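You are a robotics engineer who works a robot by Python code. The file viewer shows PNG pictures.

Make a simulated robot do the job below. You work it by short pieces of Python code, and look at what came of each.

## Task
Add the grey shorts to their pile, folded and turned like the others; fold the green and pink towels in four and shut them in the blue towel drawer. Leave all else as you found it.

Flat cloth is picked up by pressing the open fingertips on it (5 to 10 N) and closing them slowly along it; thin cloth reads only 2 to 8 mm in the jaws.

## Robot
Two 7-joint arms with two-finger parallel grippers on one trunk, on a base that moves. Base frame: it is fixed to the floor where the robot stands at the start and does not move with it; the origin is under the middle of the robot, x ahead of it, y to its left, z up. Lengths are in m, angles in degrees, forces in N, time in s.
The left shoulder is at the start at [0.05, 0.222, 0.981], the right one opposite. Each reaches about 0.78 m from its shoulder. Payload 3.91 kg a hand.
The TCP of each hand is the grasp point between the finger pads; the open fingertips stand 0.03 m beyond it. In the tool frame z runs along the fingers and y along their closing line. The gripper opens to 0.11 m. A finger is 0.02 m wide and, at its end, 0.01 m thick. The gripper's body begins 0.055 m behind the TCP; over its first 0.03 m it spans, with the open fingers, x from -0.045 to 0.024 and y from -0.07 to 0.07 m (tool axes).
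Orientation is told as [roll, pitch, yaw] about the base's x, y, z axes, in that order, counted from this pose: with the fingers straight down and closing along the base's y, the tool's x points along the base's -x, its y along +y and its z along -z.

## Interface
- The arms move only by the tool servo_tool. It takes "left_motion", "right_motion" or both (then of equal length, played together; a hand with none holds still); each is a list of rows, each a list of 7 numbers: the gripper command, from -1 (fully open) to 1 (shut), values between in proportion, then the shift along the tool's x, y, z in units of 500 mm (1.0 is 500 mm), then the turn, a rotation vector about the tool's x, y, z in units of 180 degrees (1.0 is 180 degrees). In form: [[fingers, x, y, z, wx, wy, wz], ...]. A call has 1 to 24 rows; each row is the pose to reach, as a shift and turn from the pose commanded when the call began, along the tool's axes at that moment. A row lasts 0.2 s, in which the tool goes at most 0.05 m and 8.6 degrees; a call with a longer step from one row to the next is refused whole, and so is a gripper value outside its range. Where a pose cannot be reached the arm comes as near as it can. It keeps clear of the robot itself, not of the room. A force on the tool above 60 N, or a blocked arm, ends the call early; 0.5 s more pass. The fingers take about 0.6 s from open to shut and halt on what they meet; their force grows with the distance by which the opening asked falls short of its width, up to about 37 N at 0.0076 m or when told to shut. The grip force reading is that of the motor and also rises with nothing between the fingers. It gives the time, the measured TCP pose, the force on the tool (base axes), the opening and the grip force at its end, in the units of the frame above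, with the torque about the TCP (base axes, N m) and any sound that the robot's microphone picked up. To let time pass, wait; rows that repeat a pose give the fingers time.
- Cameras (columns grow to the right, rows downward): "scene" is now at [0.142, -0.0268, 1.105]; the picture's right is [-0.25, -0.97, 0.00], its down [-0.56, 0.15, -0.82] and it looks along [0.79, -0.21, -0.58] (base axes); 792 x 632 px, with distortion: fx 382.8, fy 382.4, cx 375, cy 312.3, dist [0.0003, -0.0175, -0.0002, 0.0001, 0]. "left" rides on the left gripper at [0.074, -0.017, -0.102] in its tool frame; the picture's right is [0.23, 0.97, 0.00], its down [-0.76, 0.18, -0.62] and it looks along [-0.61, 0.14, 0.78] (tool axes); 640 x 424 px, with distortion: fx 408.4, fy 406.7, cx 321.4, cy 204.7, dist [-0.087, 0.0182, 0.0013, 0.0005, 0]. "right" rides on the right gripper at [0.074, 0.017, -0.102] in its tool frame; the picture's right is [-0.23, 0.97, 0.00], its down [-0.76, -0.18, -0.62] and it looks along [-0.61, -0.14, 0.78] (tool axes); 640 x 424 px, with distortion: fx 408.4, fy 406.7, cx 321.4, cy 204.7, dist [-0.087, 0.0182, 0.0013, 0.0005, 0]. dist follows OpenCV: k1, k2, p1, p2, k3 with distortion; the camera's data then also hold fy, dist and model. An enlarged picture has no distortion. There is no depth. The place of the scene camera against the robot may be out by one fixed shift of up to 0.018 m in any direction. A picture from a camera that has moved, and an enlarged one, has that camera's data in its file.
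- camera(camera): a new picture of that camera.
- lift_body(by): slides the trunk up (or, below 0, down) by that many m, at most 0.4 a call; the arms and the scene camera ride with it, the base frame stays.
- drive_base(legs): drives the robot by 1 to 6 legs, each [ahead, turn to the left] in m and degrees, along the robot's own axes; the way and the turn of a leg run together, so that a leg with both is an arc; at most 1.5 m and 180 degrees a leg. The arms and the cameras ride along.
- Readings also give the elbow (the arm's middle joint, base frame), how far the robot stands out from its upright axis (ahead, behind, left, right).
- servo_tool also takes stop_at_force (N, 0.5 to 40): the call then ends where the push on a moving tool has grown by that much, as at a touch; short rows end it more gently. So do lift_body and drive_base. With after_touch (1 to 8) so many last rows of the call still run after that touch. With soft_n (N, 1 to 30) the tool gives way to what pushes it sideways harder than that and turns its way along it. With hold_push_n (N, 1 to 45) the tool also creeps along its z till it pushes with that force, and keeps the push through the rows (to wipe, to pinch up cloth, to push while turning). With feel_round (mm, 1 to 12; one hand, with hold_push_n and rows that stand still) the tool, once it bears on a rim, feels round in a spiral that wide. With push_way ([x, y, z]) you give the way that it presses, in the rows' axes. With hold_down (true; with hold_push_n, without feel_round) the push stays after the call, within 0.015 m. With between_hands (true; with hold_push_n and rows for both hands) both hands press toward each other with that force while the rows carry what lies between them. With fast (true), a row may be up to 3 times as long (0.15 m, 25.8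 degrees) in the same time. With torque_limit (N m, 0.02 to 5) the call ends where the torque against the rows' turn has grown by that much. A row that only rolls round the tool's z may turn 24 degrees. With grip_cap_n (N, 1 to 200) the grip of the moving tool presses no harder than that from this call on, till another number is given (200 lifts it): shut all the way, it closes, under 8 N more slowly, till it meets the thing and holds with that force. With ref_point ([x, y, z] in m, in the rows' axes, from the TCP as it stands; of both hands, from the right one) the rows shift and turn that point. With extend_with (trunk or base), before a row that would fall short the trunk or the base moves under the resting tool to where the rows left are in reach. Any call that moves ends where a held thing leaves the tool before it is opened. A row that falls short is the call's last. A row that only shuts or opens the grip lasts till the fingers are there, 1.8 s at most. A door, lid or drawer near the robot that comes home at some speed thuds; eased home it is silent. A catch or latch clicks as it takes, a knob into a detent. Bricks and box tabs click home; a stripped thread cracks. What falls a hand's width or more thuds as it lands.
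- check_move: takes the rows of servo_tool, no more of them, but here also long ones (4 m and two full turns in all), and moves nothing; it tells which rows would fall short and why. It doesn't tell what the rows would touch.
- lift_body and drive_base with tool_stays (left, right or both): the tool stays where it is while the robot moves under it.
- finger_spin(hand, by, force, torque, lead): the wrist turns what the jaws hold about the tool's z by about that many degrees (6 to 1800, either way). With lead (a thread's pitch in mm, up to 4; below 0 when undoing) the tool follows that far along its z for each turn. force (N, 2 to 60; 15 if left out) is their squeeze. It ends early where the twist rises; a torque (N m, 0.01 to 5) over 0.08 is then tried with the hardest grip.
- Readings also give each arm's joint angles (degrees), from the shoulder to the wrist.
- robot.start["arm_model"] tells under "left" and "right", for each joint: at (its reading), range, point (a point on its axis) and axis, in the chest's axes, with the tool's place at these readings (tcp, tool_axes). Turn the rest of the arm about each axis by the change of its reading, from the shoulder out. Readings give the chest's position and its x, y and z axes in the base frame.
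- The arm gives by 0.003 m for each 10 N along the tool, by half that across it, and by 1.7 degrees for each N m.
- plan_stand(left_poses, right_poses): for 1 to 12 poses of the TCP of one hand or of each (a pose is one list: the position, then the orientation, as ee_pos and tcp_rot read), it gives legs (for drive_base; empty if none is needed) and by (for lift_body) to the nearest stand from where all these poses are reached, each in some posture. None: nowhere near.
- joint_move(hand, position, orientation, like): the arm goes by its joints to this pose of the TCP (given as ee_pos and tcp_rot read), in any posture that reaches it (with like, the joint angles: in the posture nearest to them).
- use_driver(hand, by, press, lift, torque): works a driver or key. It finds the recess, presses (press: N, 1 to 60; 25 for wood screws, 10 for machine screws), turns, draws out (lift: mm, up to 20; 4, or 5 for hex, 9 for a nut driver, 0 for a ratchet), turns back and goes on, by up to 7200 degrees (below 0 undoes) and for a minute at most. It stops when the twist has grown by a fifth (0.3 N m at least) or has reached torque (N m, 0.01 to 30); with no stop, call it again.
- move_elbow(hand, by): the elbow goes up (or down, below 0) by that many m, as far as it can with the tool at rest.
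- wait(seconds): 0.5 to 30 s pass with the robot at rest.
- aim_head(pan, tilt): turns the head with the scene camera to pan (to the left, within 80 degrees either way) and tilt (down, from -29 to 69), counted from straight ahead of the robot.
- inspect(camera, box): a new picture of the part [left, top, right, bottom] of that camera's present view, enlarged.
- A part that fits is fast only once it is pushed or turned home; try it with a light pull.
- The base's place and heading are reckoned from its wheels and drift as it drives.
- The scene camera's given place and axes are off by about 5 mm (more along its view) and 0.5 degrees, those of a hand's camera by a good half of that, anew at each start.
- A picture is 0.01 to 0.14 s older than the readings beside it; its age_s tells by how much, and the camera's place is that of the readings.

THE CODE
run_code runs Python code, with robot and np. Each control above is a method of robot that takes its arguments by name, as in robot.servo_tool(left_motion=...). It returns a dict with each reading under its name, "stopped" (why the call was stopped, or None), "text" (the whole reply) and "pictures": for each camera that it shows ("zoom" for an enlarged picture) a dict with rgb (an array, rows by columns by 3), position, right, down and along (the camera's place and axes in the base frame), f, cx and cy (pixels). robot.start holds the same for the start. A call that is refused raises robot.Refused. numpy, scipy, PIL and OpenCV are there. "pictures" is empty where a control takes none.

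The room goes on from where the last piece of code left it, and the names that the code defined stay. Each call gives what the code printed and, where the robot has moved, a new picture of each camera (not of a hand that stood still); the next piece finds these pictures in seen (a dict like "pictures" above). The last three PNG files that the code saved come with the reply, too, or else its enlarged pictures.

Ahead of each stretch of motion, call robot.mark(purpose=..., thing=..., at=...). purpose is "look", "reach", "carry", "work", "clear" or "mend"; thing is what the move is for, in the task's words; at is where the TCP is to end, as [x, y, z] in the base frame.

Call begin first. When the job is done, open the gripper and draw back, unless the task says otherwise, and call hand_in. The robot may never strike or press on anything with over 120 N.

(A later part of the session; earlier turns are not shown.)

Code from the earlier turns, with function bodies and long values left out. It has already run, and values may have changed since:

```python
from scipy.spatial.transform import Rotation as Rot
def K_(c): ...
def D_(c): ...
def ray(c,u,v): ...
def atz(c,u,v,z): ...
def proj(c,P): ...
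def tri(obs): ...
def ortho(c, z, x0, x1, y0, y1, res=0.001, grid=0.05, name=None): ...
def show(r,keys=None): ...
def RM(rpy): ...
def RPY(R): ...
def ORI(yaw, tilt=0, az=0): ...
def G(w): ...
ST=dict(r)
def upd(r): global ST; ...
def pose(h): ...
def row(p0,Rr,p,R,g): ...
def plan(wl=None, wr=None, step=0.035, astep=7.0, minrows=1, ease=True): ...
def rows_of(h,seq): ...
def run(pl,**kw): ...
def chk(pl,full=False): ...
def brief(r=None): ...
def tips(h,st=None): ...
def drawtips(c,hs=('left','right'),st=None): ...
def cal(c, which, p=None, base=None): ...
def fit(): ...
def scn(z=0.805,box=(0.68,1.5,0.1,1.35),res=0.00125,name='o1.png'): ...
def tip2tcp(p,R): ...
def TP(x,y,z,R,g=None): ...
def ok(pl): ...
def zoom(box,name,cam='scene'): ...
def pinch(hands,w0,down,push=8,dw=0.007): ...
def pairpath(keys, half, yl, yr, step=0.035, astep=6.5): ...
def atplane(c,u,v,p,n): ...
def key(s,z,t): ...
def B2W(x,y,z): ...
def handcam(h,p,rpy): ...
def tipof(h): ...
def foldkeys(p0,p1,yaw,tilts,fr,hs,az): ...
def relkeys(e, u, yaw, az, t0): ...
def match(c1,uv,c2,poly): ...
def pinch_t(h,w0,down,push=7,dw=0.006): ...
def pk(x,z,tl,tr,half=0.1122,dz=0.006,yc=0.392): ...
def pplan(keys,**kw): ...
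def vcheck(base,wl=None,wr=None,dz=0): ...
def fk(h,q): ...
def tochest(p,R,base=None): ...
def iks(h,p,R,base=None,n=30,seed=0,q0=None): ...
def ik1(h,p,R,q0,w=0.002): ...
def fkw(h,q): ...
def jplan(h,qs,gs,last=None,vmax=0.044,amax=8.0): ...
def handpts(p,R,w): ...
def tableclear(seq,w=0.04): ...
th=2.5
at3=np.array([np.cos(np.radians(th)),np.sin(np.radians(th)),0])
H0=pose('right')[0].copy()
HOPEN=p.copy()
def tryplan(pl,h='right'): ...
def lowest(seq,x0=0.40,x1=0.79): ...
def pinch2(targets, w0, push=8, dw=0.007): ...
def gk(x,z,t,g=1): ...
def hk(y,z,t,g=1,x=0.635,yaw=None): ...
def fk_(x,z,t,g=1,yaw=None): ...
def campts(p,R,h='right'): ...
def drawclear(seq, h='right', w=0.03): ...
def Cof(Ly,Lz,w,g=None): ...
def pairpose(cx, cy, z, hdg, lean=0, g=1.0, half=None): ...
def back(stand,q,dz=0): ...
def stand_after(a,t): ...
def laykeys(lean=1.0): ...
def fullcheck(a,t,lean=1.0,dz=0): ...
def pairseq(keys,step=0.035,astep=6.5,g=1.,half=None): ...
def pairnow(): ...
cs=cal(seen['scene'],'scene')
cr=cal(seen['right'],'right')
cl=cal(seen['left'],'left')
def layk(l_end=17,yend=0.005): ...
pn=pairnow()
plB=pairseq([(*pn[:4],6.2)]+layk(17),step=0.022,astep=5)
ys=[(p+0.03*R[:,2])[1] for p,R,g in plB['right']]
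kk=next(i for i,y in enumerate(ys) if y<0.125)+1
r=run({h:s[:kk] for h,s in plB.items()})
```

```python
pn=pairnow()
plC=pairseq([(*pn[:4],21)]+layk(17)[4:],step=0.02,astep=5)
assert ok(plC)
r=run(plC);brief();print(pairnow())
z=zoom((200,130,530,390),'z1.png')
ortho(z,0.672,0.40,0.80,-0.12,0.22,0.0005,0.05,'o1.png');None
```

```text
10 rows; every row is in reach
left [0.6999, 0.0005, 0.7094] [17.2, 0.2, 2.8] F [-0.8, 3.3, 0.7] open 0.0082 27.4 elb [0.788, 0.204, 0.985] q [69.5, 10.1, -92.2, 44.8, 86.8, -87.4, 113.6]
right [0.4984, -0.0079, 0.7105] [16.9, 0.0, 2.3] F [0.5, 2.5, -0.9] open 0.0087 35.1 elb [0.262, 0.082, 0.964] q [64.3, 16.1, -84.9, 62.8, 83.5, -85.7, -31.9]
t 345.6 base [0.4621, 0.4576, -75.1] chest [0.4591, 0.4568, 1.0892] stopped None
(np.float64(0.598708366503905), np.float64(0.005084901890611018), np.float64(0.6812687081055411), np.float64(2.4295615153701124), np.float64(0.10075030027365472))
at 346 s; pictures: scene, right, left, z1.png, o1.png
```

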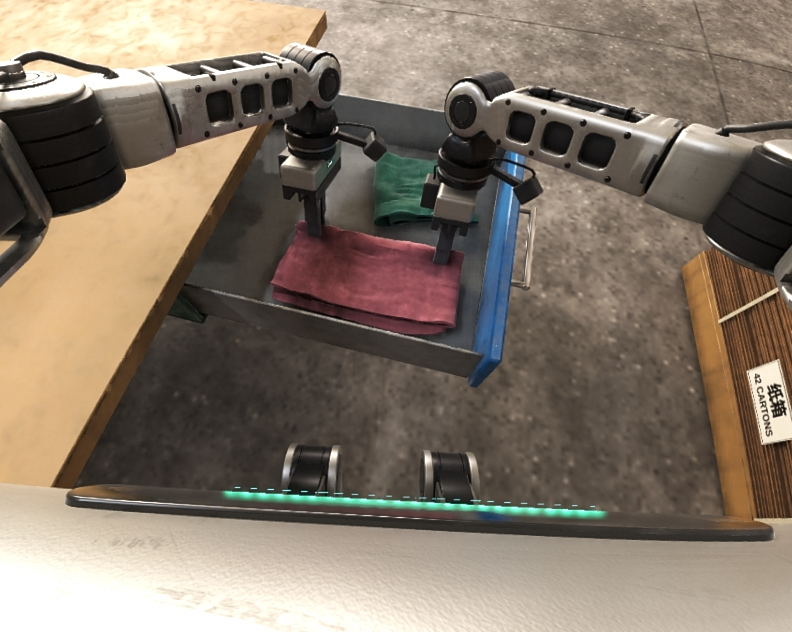

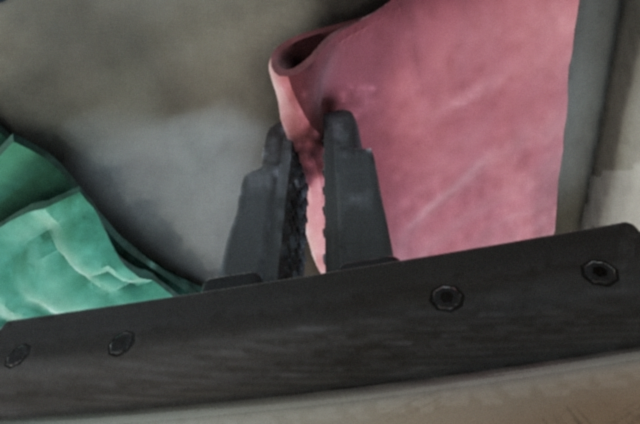

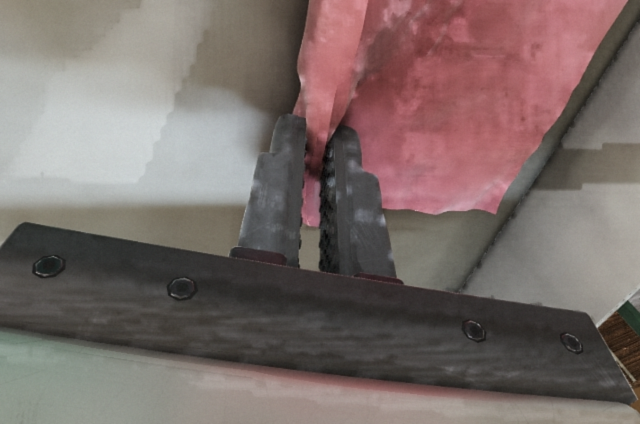

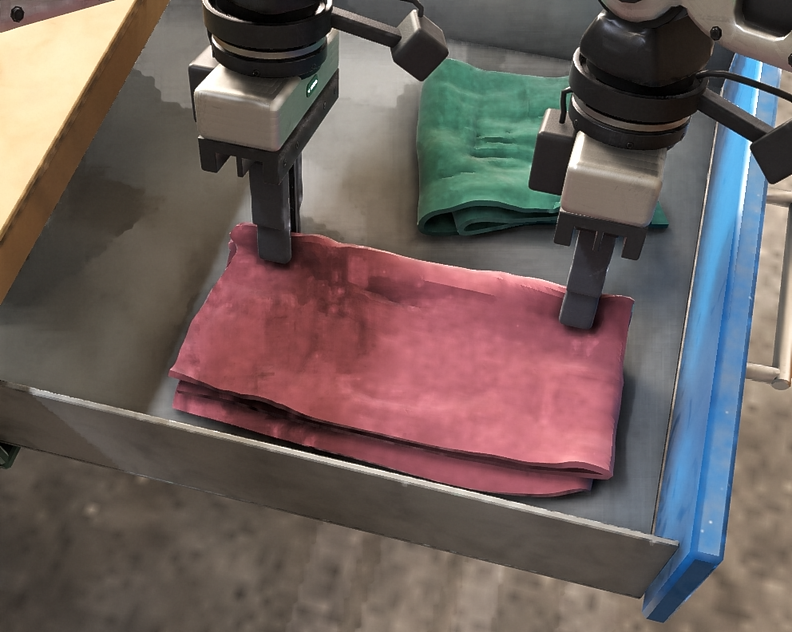

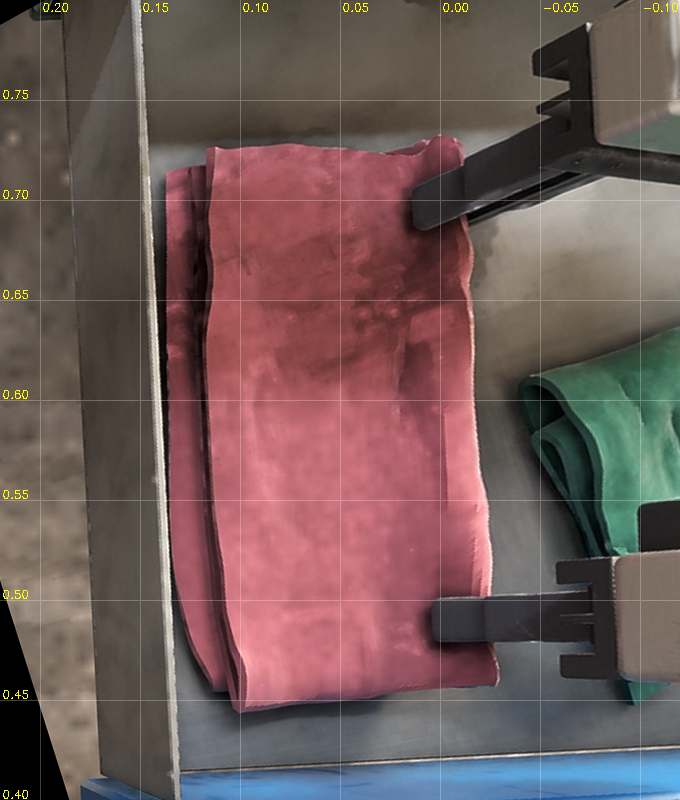

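```python
def pp(y,zz,t,wd): return pairpose(0.590-(y-0.2)*0.0437,y,zz,th,t,G(wd))
ks=[pp(0.001,0.680,16,0.016),pp(-0.006,0.681,13,0.028),pp(-0.018,0.689,9,0.03),pp(-0.024,0.712,6,0.03),pp(-0.012,0.79,0,0.03)]
pl=plan([k[0] for k in ks],[k[1] for k in ks],step=0.025,astep=4)
print(drawclear(pl['right']),tableclear(pl['left']));assert ok(pl)
robot.mark(purpose='clear',thing='pink towel',at=[float(v) for v in ks[-1][1][0]])
r=run(pl);brief()
z=zoom((220,130,520,370),'z1.png')
ortho(z,0.672,0.40,0.80,-0.26,0.20,0.0006,0.05,'o1.png')
z2=zoom((260,265,350,335),'z2.png')
```

```text
[0.037 0.128 0.146] 0.04825799303381928
8 rows; every row is in reach
left [0.6988, -0.0075, 0.8203] [0.0, -0.3, 2.6] F [0.5, 1.5, 0.4] open 0.0308 0.1 elb [0.862, 0.228, 1.043] q [80.5, 25.6, -90.4, 78.7, 82.2, -84.1, 131.6]
right [0.4985, -0.0165, 0.8197] [-0.3, 0.0, 2.3] F [0.2, 1.2, -0.4] open 0.0298 0.1 elb [0.221, 0.064, 1.02] q [75.3, 24.7, -84.6, 88.4, 76.5, -88.8, -14.6]
t 347.7 base [0.4621, 0.4576, -75.1] chest [0.459, 0.4567, 1.0893] stopped None
at 348 s; pictures: scene, right, left, z1.png, o1.png, z2.png
```

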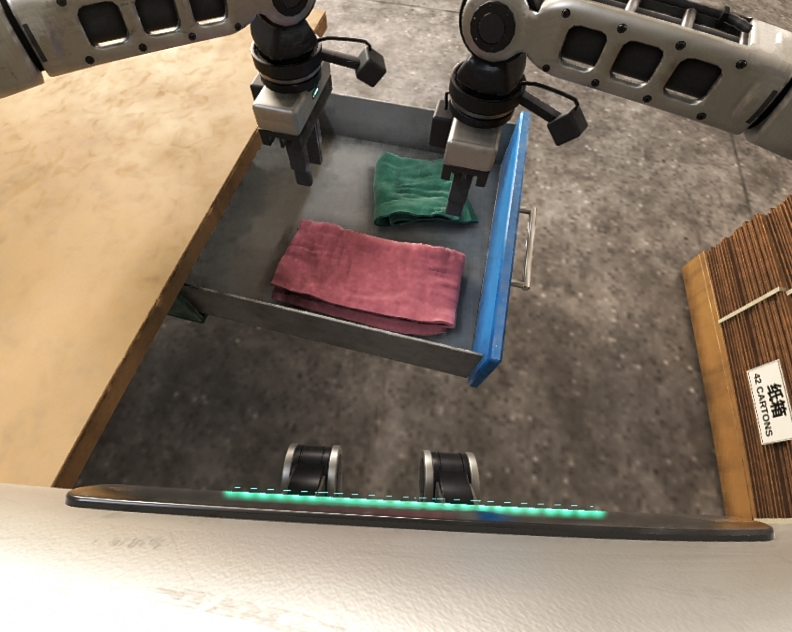

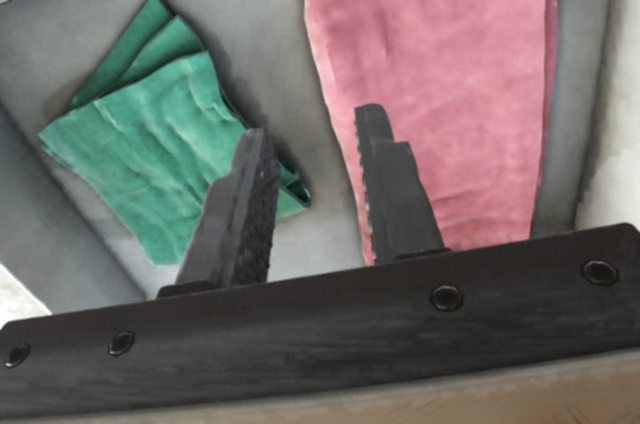

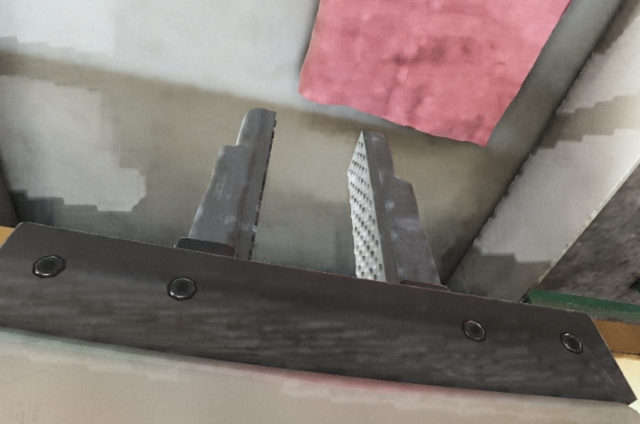

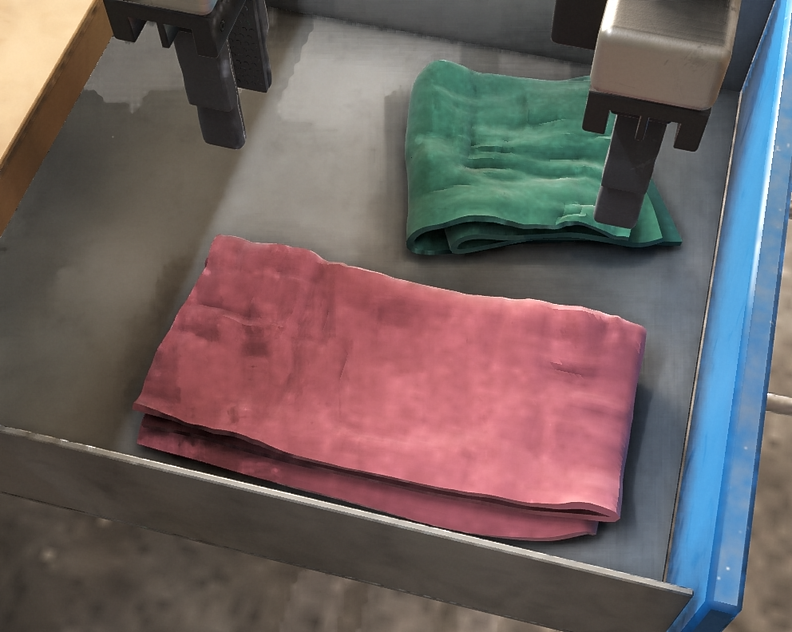

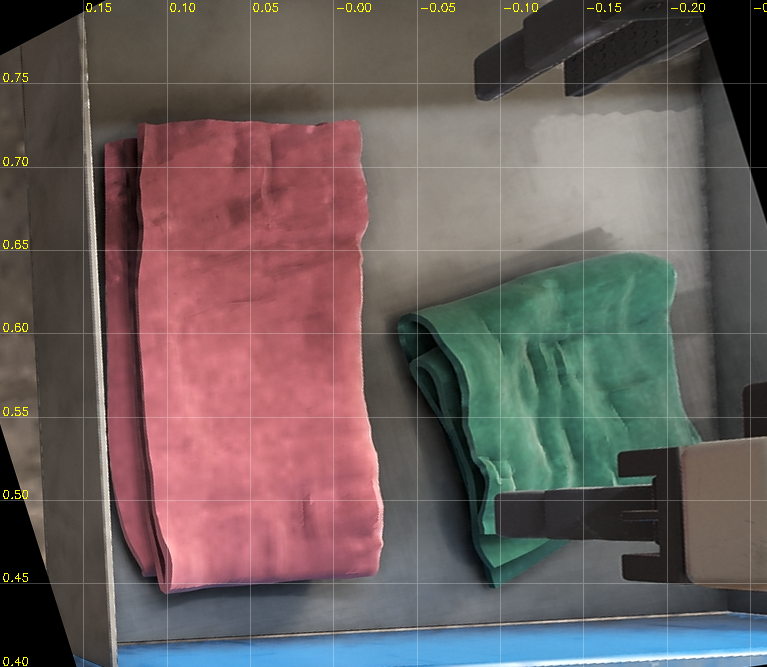

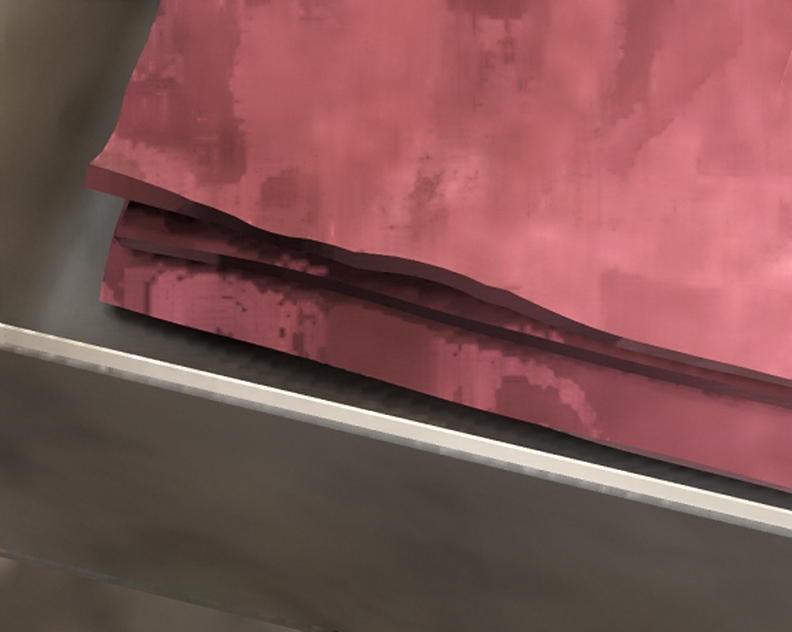

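```python
z=zoom((470,180,590,320),'z1.png')
ortho(z,0.697,0.32,0.46,-0.16,0.10,0.0003,0.02,'o1.png')
print(H0,HOPEN,at3)
cs=cal(seen['scene'],'scene');print(atz(cs,533,209,0.697),atz(cs,527,288,0.697))
```

```text
[ 0.7578 -0.0227  0.7064] [ 0.3579 -0.0416  0.7064] [0.999  0.0436 0.    ]
[ 0.3712 -0.1254  0.697 ] [0.361  0.0234 0.697 ]
at 348 s; pictures: z1.png, o1.png
```

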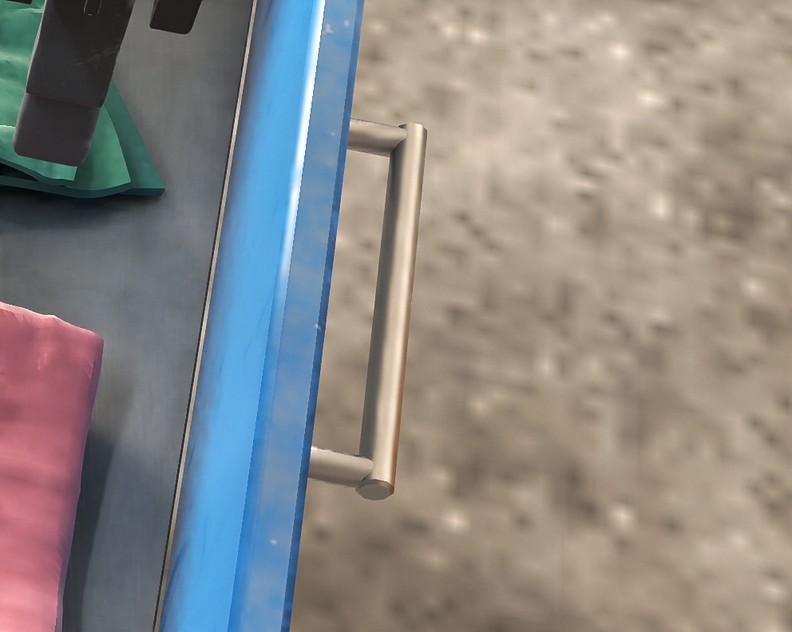

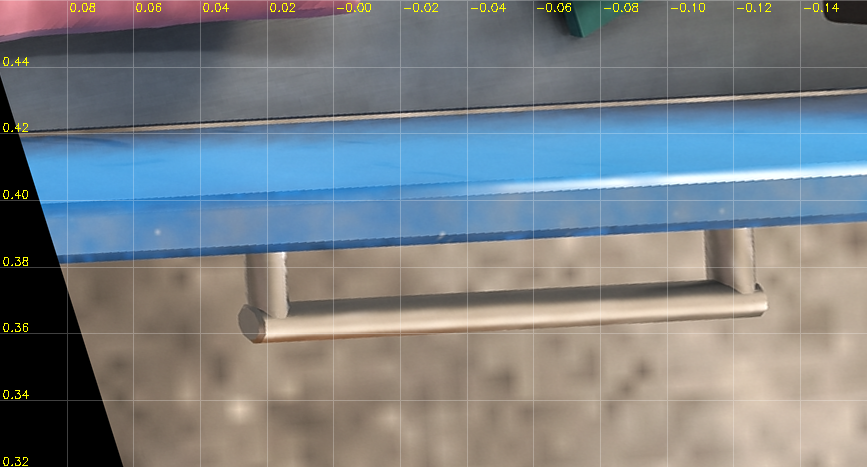

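```python
BAR=np.array([0.3662,-0.040,0.697]);av=np.array([np.cos(np.radians(2.65)),np.sin(np.radians(2.65)),0])
def Rgrab(side,t,beta):
    Rb=ORI(th+90*side,t,th)
    for s in(1,-1):
        Rc=Rb@Rot.from_euler('y',s*beta,degrees=True).as_matrix()
        if Rc[1,2]<=Rb[1,2]+1e-9: return Rc
def slerp(Ra,Rb,f): return Ra@Rot.from_rotvec(f*Rot.from_matrix(Ra.T@Rb).as_rotvec()).as_matrix()
def approach(Rg,wd=0.04):
    p,R=pose('right');d=Rg[:,2];tip=BAR+0.014*d
    return [TP(0.44,-0.01,0.80,slerp(R,Rg,0.3),G(0.035)),TP(0.355,-0.008,0.785,slerp(R,Rg,0.68),G(wd)),TP(*(tip-0.062*d+[0,0,0.004]),slerp(R,Rg,0.97),G(wd)),TP(*(tip-0.04*d),Rg,G(wd))],TP(*tip,Rg,G(wd))
res=[]
for side in(-1,1):
  for t in(40,50,58):
    for beta in(15,25,35):
        Rg=Rgrab(side,t,beta);w,gp=approach(Rg)
        pl=plan(None,w+[gp],step=0.035,astep=7.5);N=len(pl['right'])
        idx=np.unique(np.linspace(0,N-1,14).round().astype(int))
        seq=[pl['right'][i] for i in idx]+[(gp[0]+av*s,Rg,1.) for s in np.linspace(0.045,0.415,10)]
        tx=robot.check_move(right_motion=rows_of('right',seq))['text']
        pe=gp[0]+av*0.405;P=np.vstack([handpts(pe,Rg,0.04),campts(pe,Rg)])
        ex=0.7925-0.047*P[:,1];cl_=np.hypot(np.maximum(ex-P[:,0],0),np.maximum(np.maximum(P[:,2]-0.80,0.765-P[:,2]),0)).min()
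        print(side,t,beta,N,'bench',round(cl_,3),'maxx',round(P[P[:,2]<0.76,0].max(),3),tx[:130])
```

```text
-1 40 15 17 bench 0.009 maxx 0.808 right hand would fall short: row 24 (row 24: the arm would meet the other arm; short by 0.023 m and 0.0 degrees; no clear posture 
-1 40 25 17 bench 0.004 maxx 0.809 right hand would fall short: row 24 (row 24: the arm would meet the other arm; short by 0.018 m and 0.0 degrees; the last pose is 
-1 40 35 18 bench 0.0 maxx 0.809 every row is in reach
-1 50 15 17 bench 0.025 maxx 0.806 every row is in reach
-1 50 25 18 bench 0.019 maxx 0.807 every row is in reach
-1 50 35 18 bench 0.012 maxx 0.807 every row is in reach
-1 58 15 18 bench 0.034 maxx 0.803 every row is in reach
-1 58 25 18 bench 0.031 maxx 0.804 every row is in reach
-1 58 35 19 bench 0.023 maxx 0.804 every row is in reach
1 40 15 15 bench 0.005 maxx 0.808 right hand would fall short: row 24 (row 24: the arm would meet the other arm; short by 0.023 m and 0.0 degrees; no clear posture 
1 40 25 15 bench 0.0 maxx 0.809 right hand would fall short: row 24 (row 24: the arm would meet the other arm; short by 0.018 m and 0.0 degrees; the last pose is 
1 40 35 15 bench 0.0 maxx 0.809 every row is in reach
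1 50 15 16 bench 0.021 maxx 0.806 every row is in reach
1 50 25 15 bench 0.012 maxx 0.807 every row is in reach
1 50 35 15 bench 0.002 maxx 0.807 every row is in reach
1 58 15 16 bench 0.034 maxx 0.803 right hand would fall short: row 13, 14 (row 13: joint 7 at its end (1 is at the shoulder); short by 0.012 m and 1.0 degrees; anot
1 58 25 16 bench 0.024 maxx 0.804 every row is in reach
1 58 35 15 bench 0.013 maxx 0.804 every row is in reach
at 348 s; pictures: scene
```

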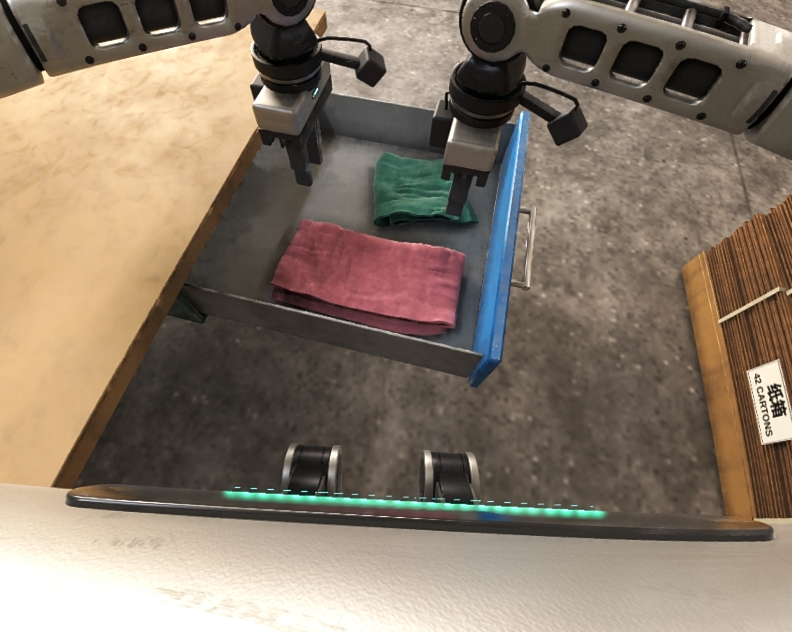

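```python
Rg=Rgrab(-1,58,20);w,gp=approach(Rg,0.036)
wl=[TP(0.70,0.01,0.845,ORI(th-8),G(0.04)),TP(0.73,0.09,0.89,ORI(th-22),G(0.05)),TP(0.765,0.17,0.905,ORI(th-32),G(0.06)),TP(0.77,0.18,0.905,ORI(th-34),G(0.06))]
pl=plan(wl,w,step=0.035,astep=7.5)
print([tuple(drawclear([s],'right',0.036))[0] for s in pl['right']],tableclear(pl['left'],0.06))
assert ok(pl)
robot.mark(purpose='reach',thing='blue towel drawer',at=[float(v) for v in gp[0]])
r=run(pl);brief()
z=zoom((470,160,640,320),'z1.png')
```

```text
[np.float64(0.069), np.float64(0.058), np.float64(0.048), np.float64(0.041), np.float64(0.038), np.float64(0.036), np.float64(0.033), np.float64(0.028), np.float64(0.024), np.float64(0.028), np.float64(0.032), np.float64(0.037), np.float64(0.037), np.float64(0.027), np.float64(0.018), np.float64(0.013), np.float64(0.0)] 0.08214060546995264
17 rows; every row is in reach
left [0.7698, 0.1803, 0.9347] [-0.2, 0.1, -31.6] F [0.8, 0.0, 0.0] open 0.0587 0.1 elb [0.974, 0.383, 1.094] q [90.9, 63.5, -83.2, 126.9, 94.9, -95.6, 107.5]
right [0.3222, -0.0226, 0.7247] [59.6, -10.3, -104.3] F [1.1, 0.6, 2.0] open 0.0359 0.0 elb [0.014, 0.23, 0.966] q [20.5, 66.2, -55.9, 94.7, 142.2, -23.9, -16.3]
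t 351.6 base [0.4621, 0.4575, -75.1] chest [0.459, 0.4567, 1.089] stopped None
at 352 s; pictures: scene, right, left, z1.png
```

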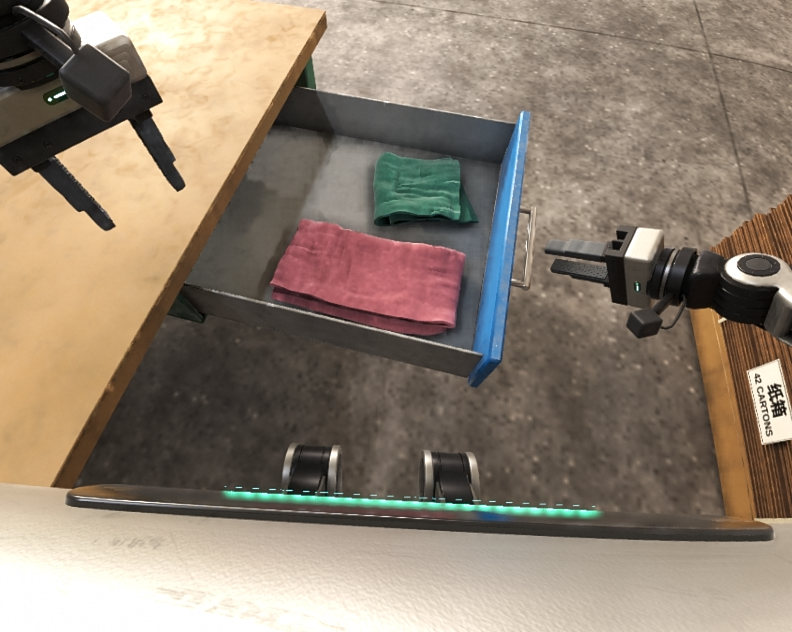

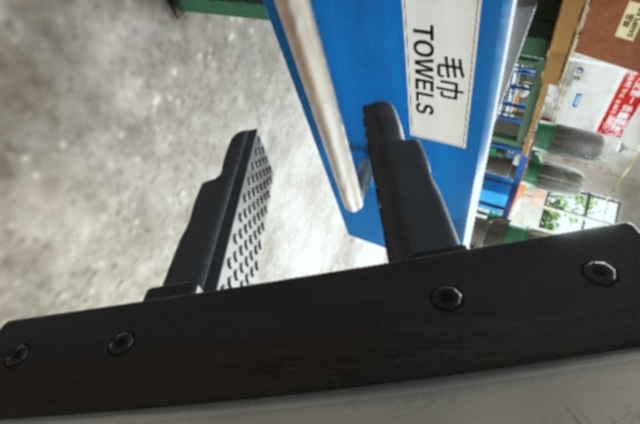

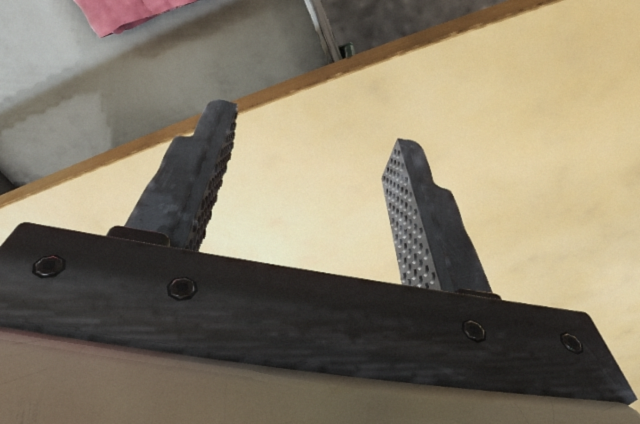

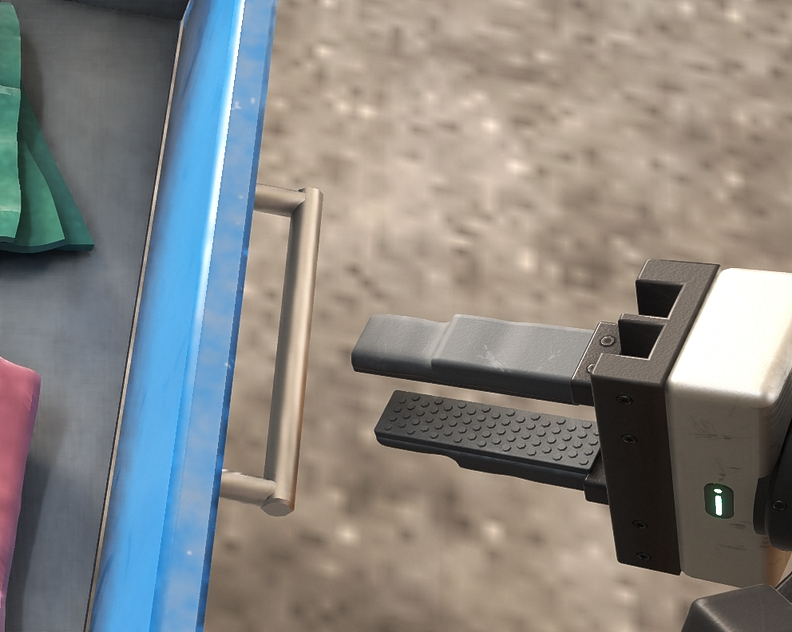

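```python
cr=cal(seen['right'],'right')
bl=np.array([-av[1],av[0],0])
print(proj(cr,[BAR+bl*s for s in(0.03,0.0,-0.04,-0.085)]))
print(tri([(cr,355,206),(z,312,193)]))
# bar line: plane through hand camera and two bar pixels, cut by a scene ray
n=np.cross(ray(cr,293,0),ray(cr,352,198));o=np.array(cr['position']);d=ray(z,293,370);s0=np.array(z['position'])
print(s0+d*((o-s0)@n)/(d@n))
```

```text
[[295.1212  52.2677]
 [314.4839 111.2602]
 [332.9649 167.8329]
 [347.5522 212.6741]]
(array([ 0.3718, -0.1197,  0.7025]), [0.001571695842607159, 0.0015716958426071615])
[ 0.3666 -0.0332  0.7023]
at 352 s; pictures: none, as the robot has not moved
```

```python
BAR=np.array([0.367,-0.040,0.701]);d=Rg[:,2];tipg=BAR+0.013*d
seq=[TP(*(tipg-0.024*d),Rg,G(0.036)),TP(*(tipg-0.008*d),Rg,G(0.034)),TP(*tipg,Rg,G(0.03)),TP(*tipg,Rg,1.)]
assert ok({'right':seq})
r=run({'right':seq});brief()
assert 0.006<ST['right_opening']<0.016
HG,RG=pose('right')
pl=plan(None,[(HG+av*0.372,RG,1.)],step=0.028)
v=np.minimum(1,np.minimum((np.arange(17)+1)/3,(17-np.arange(17))/4));s=np.cumsum(v)/v.sum()*0.372
pl={'right':[(HG+av*x_,RG,1.) for x_ in s]}
assert ok(pl)
robot.mark(purpose='work',thing='blue towel drawer',at=[float(v_) for v_ in HG+av*0.40])
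r=run(pl,soft_n=8);brief();print('travel',(pose('right')[0]-HG)@av,pose('right')[0]-HG)
```

```text
4 rows; every row is in reach
left [0.7701, 0.1801, 0.9347] [-0.1, 0.1, -31.5] F [0.5, -0.1, 0.0] open 0.0587 0.1 elb [0.974, 0.383, 1.094] q [90.9, 63.4, -83.2, 126.8, 94.9, -95.7, 107.5]
right [0.3532, -0.0354, 0.7093] [59.7, -10.3, -104.7] F [1.7, 1.9, 3.9] open 0.0117 37.2 elb [0.035, 0.214, 0.946] q [25.3, 60.1, -60.1, 90.8, 137.0, -21.8, -11.9]
t 353.0 base [0.4621, 0.4576, -75.1] chest [0.4592, 0.4568, 1.089] stopped None
17 rows; every row is in reach
left [0.7692, 0.1806, 0.9353] [-0.2, 0.0, -31.5] F [2.2, 0.7, 0.9] open 0.0587 0.0 elb [0.974, 0.383, 1.094] q [90.9, 63.4, -83.2, 126.8, 94.9, -95.7, 107.6]
right [0.7181, -0.0173, 0.7095] [59.4, -10.7, -104.8] F [-15.6, 7.8, 9.2] open 0.0117 37.5 elb [0.34, 0.088, 0.978] q [70.2, 0.5, -121.9, 61.9, 150.0, 13.7, 21.0]
t 356.8 base [0.4621, 0.4575, -75.1] chest [0.4581, 0.4575, 1.089] stopped None
travel 0.3653466256802935 [0.3649 0.0181 0.0002]
at 357 s; pictures: scene, right
```

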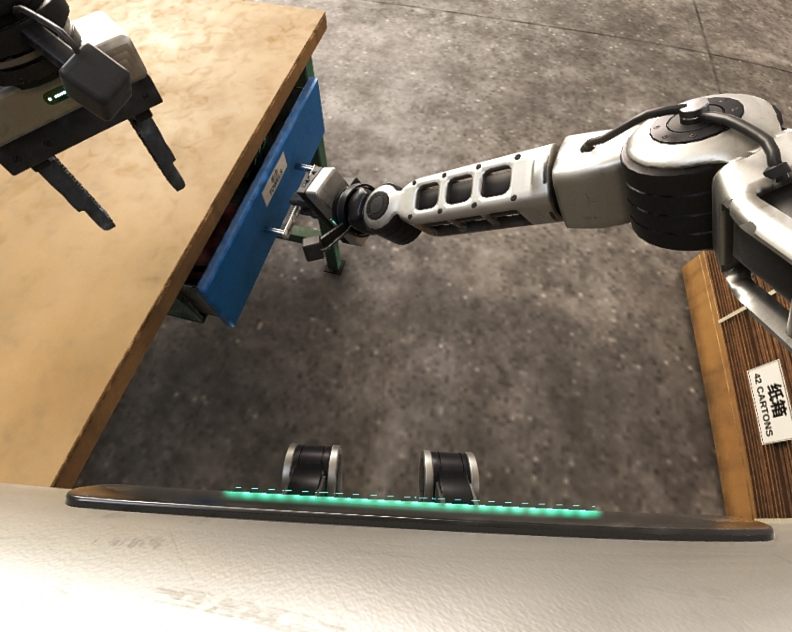

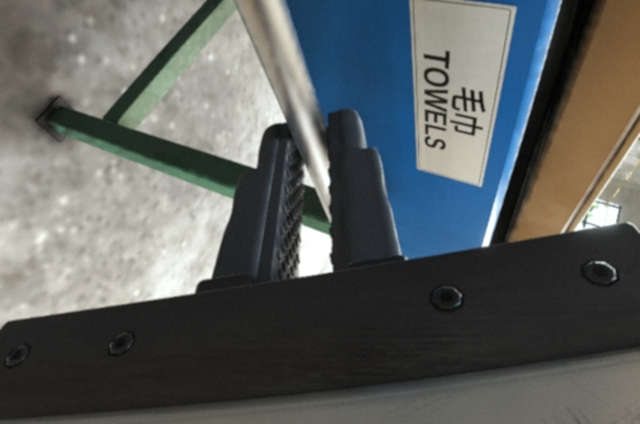

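```python
p,R=pose('right');dv=R.T@av
rows=[[1.]+list(dv*s_/0.5)+[0,0,0] for s_ in np.linspace(0.005,0.05,10)]
print(robot.check_move(right_motion=rows)['text'])
r=upd(robot.servo_tool(right_motion=rows,stop_at_force=12));brief();print('travel',(pose('right')[0]-HG)@av)
print([l for l in r['text'].split('\n') if 'sound' in l.lower() or 'heard' in l.lower()])
z=zoom((150,50,370,340),'z1.png')
```

```text
every row is in reach
left [0.7702, 0.1803, 0.9349] [-0.2, 0.1, -31.5] F [1.9, 1.6, 0.6] open 0.0587 0.1 elb [0.974, 0.383, 1.094] q [90.9, 63.4, -83.2, 126.8, 94.9, -95.7, 107.5]
right [0.7528, -0.0157, 0.7094] [59.3, -10.6, -104.7] F [-2.7, 3.4, 4.6] open 0.0117 37.1 elb [0.373, 0.103, 0.973] q [68.8, -6.3, -121.9, 52.8, 151.0, 10.7, 21.9]
t 359.2 base [0.4623, 0.4575, -75.1] chest [0.4591, 0.457, 1.089] stopped stopped in row 9 (right hand): the force on the tool changed by as much as was asked; the commanded pose now lies on the row's line, as far along as the tool got
>> heard: thud
travel 0.4000834931746416
['heard: thud']
at 359 s; pictures: scene, right, z1.png
```

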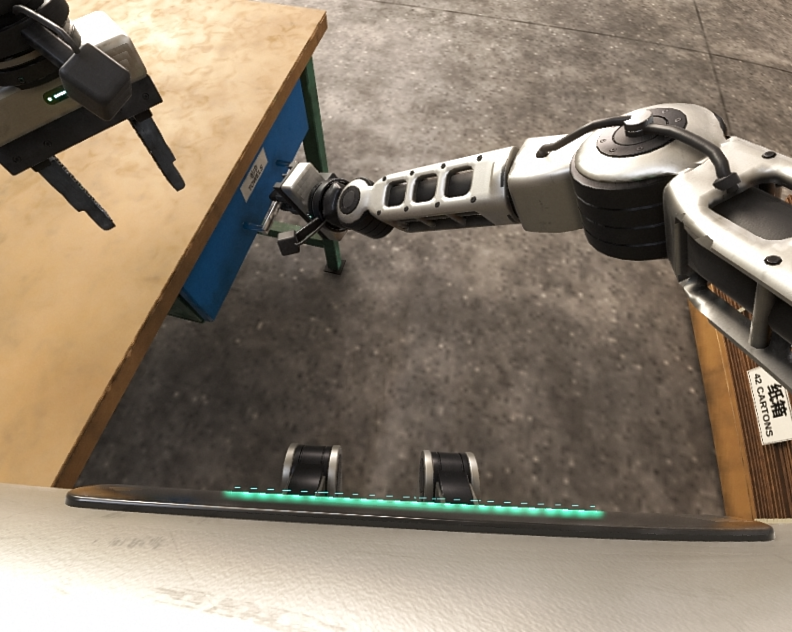

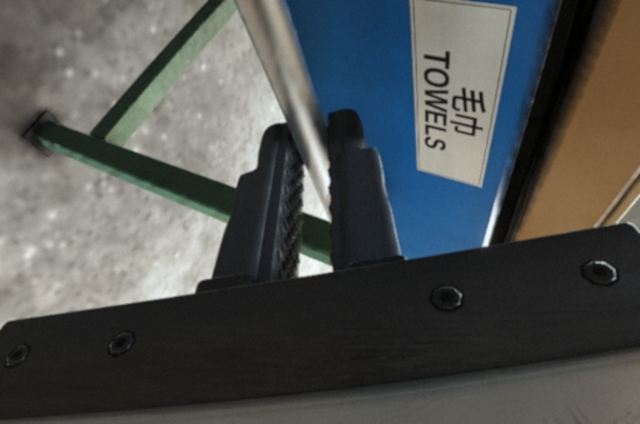

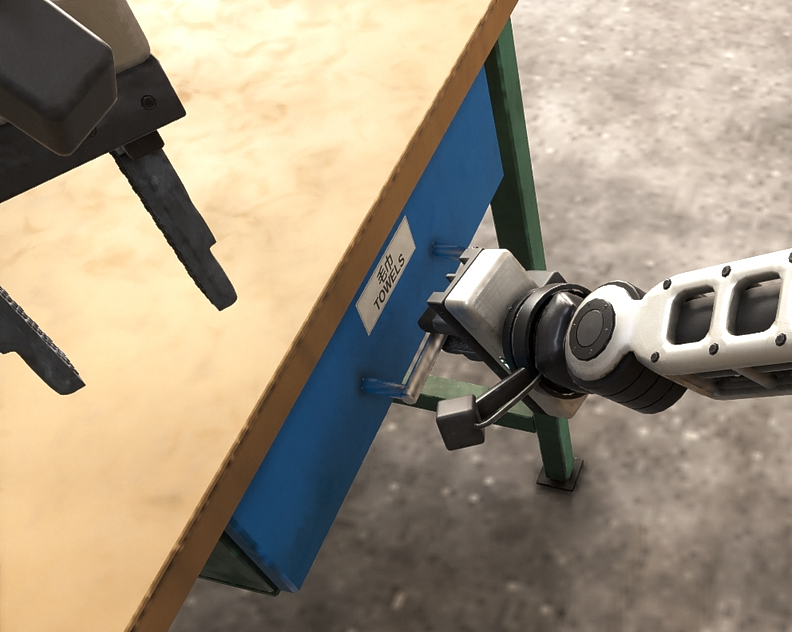

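```python
p,R=pose('right');d=R[:,2]
seq=[(p,R,G(0.034)),(p-0.012*d,R,G(0.034))]
w=[(p-0.035*d,R,G(0.036)),(p-0.075*d,R,G(0.05)),(p-0.17*d+[0,0,0.01],R,G(0.08))]
seq+=[(p-s_*d,R,G(wd)) for s_,wd in[(0.035,0.036),(0.068,0.045),(0.105,0.06),(0.14,0.075),(0.162,0.08),(0.17,0.08)]]
assert ok({'right':seq})
robot.mark(purpose='clear',thing='blue towel drawer',at=[float(v_) for v_ in seq[-1][0]])
r=run({'right':seq});brief()
z=zoom((150,50,370,340),'z1.png')
ortho(z,0.701,0.72,0.86,-0.14,0.10,0.0003,0.02,'o1.png');None
```

```text
8 rows; every row is in reach
left [0.7701, 0.1801, 0.9347] [-0.1, 0.1, -31.5] F [1.5, 1.7, 0.1] open 0.0587 0.0 elb [0.974, 0.383, 1.094] q [90.9, 63.5, -83.2, 126.8, 94.9, -95.7, 107.5]
right [0.6156, 0.0348, 0.7936] [59.6, -10.6, -104.8] F [1.5, 0.0, 2.4] open 0.0797 0.1 elb [0.247, 0.055, 1.076] q [90.2, 19.4, -131.8, 105.5, 159.2, 31.3, 16.7]
t 361.9 base [0.4621, 0.4576, -75.1] chest [0.4591, 0.4567, 1.089] stopped None
at 362 s; pictures: scene, right, z1.png, o1.png
```

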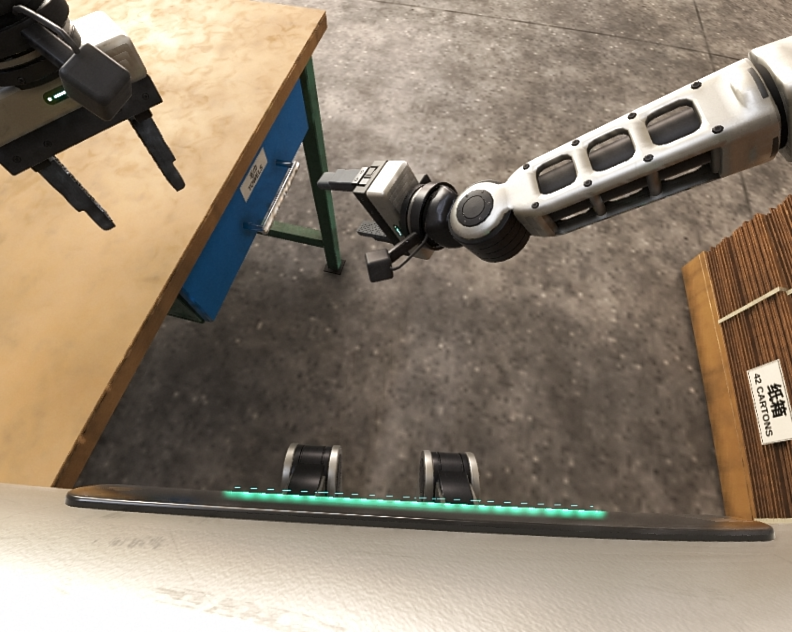

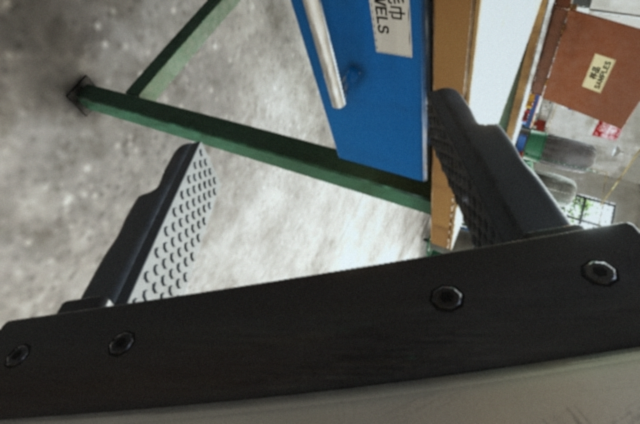

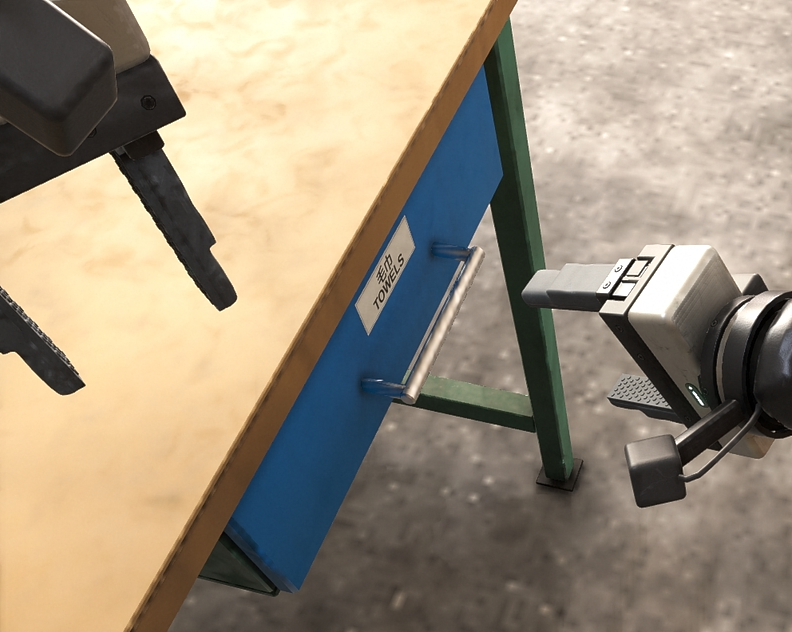

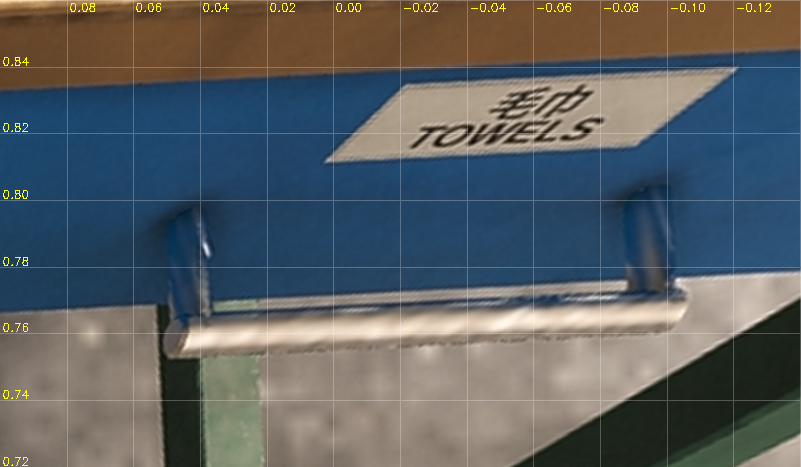

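Request:
hand_in()

```text
Handed in.
```

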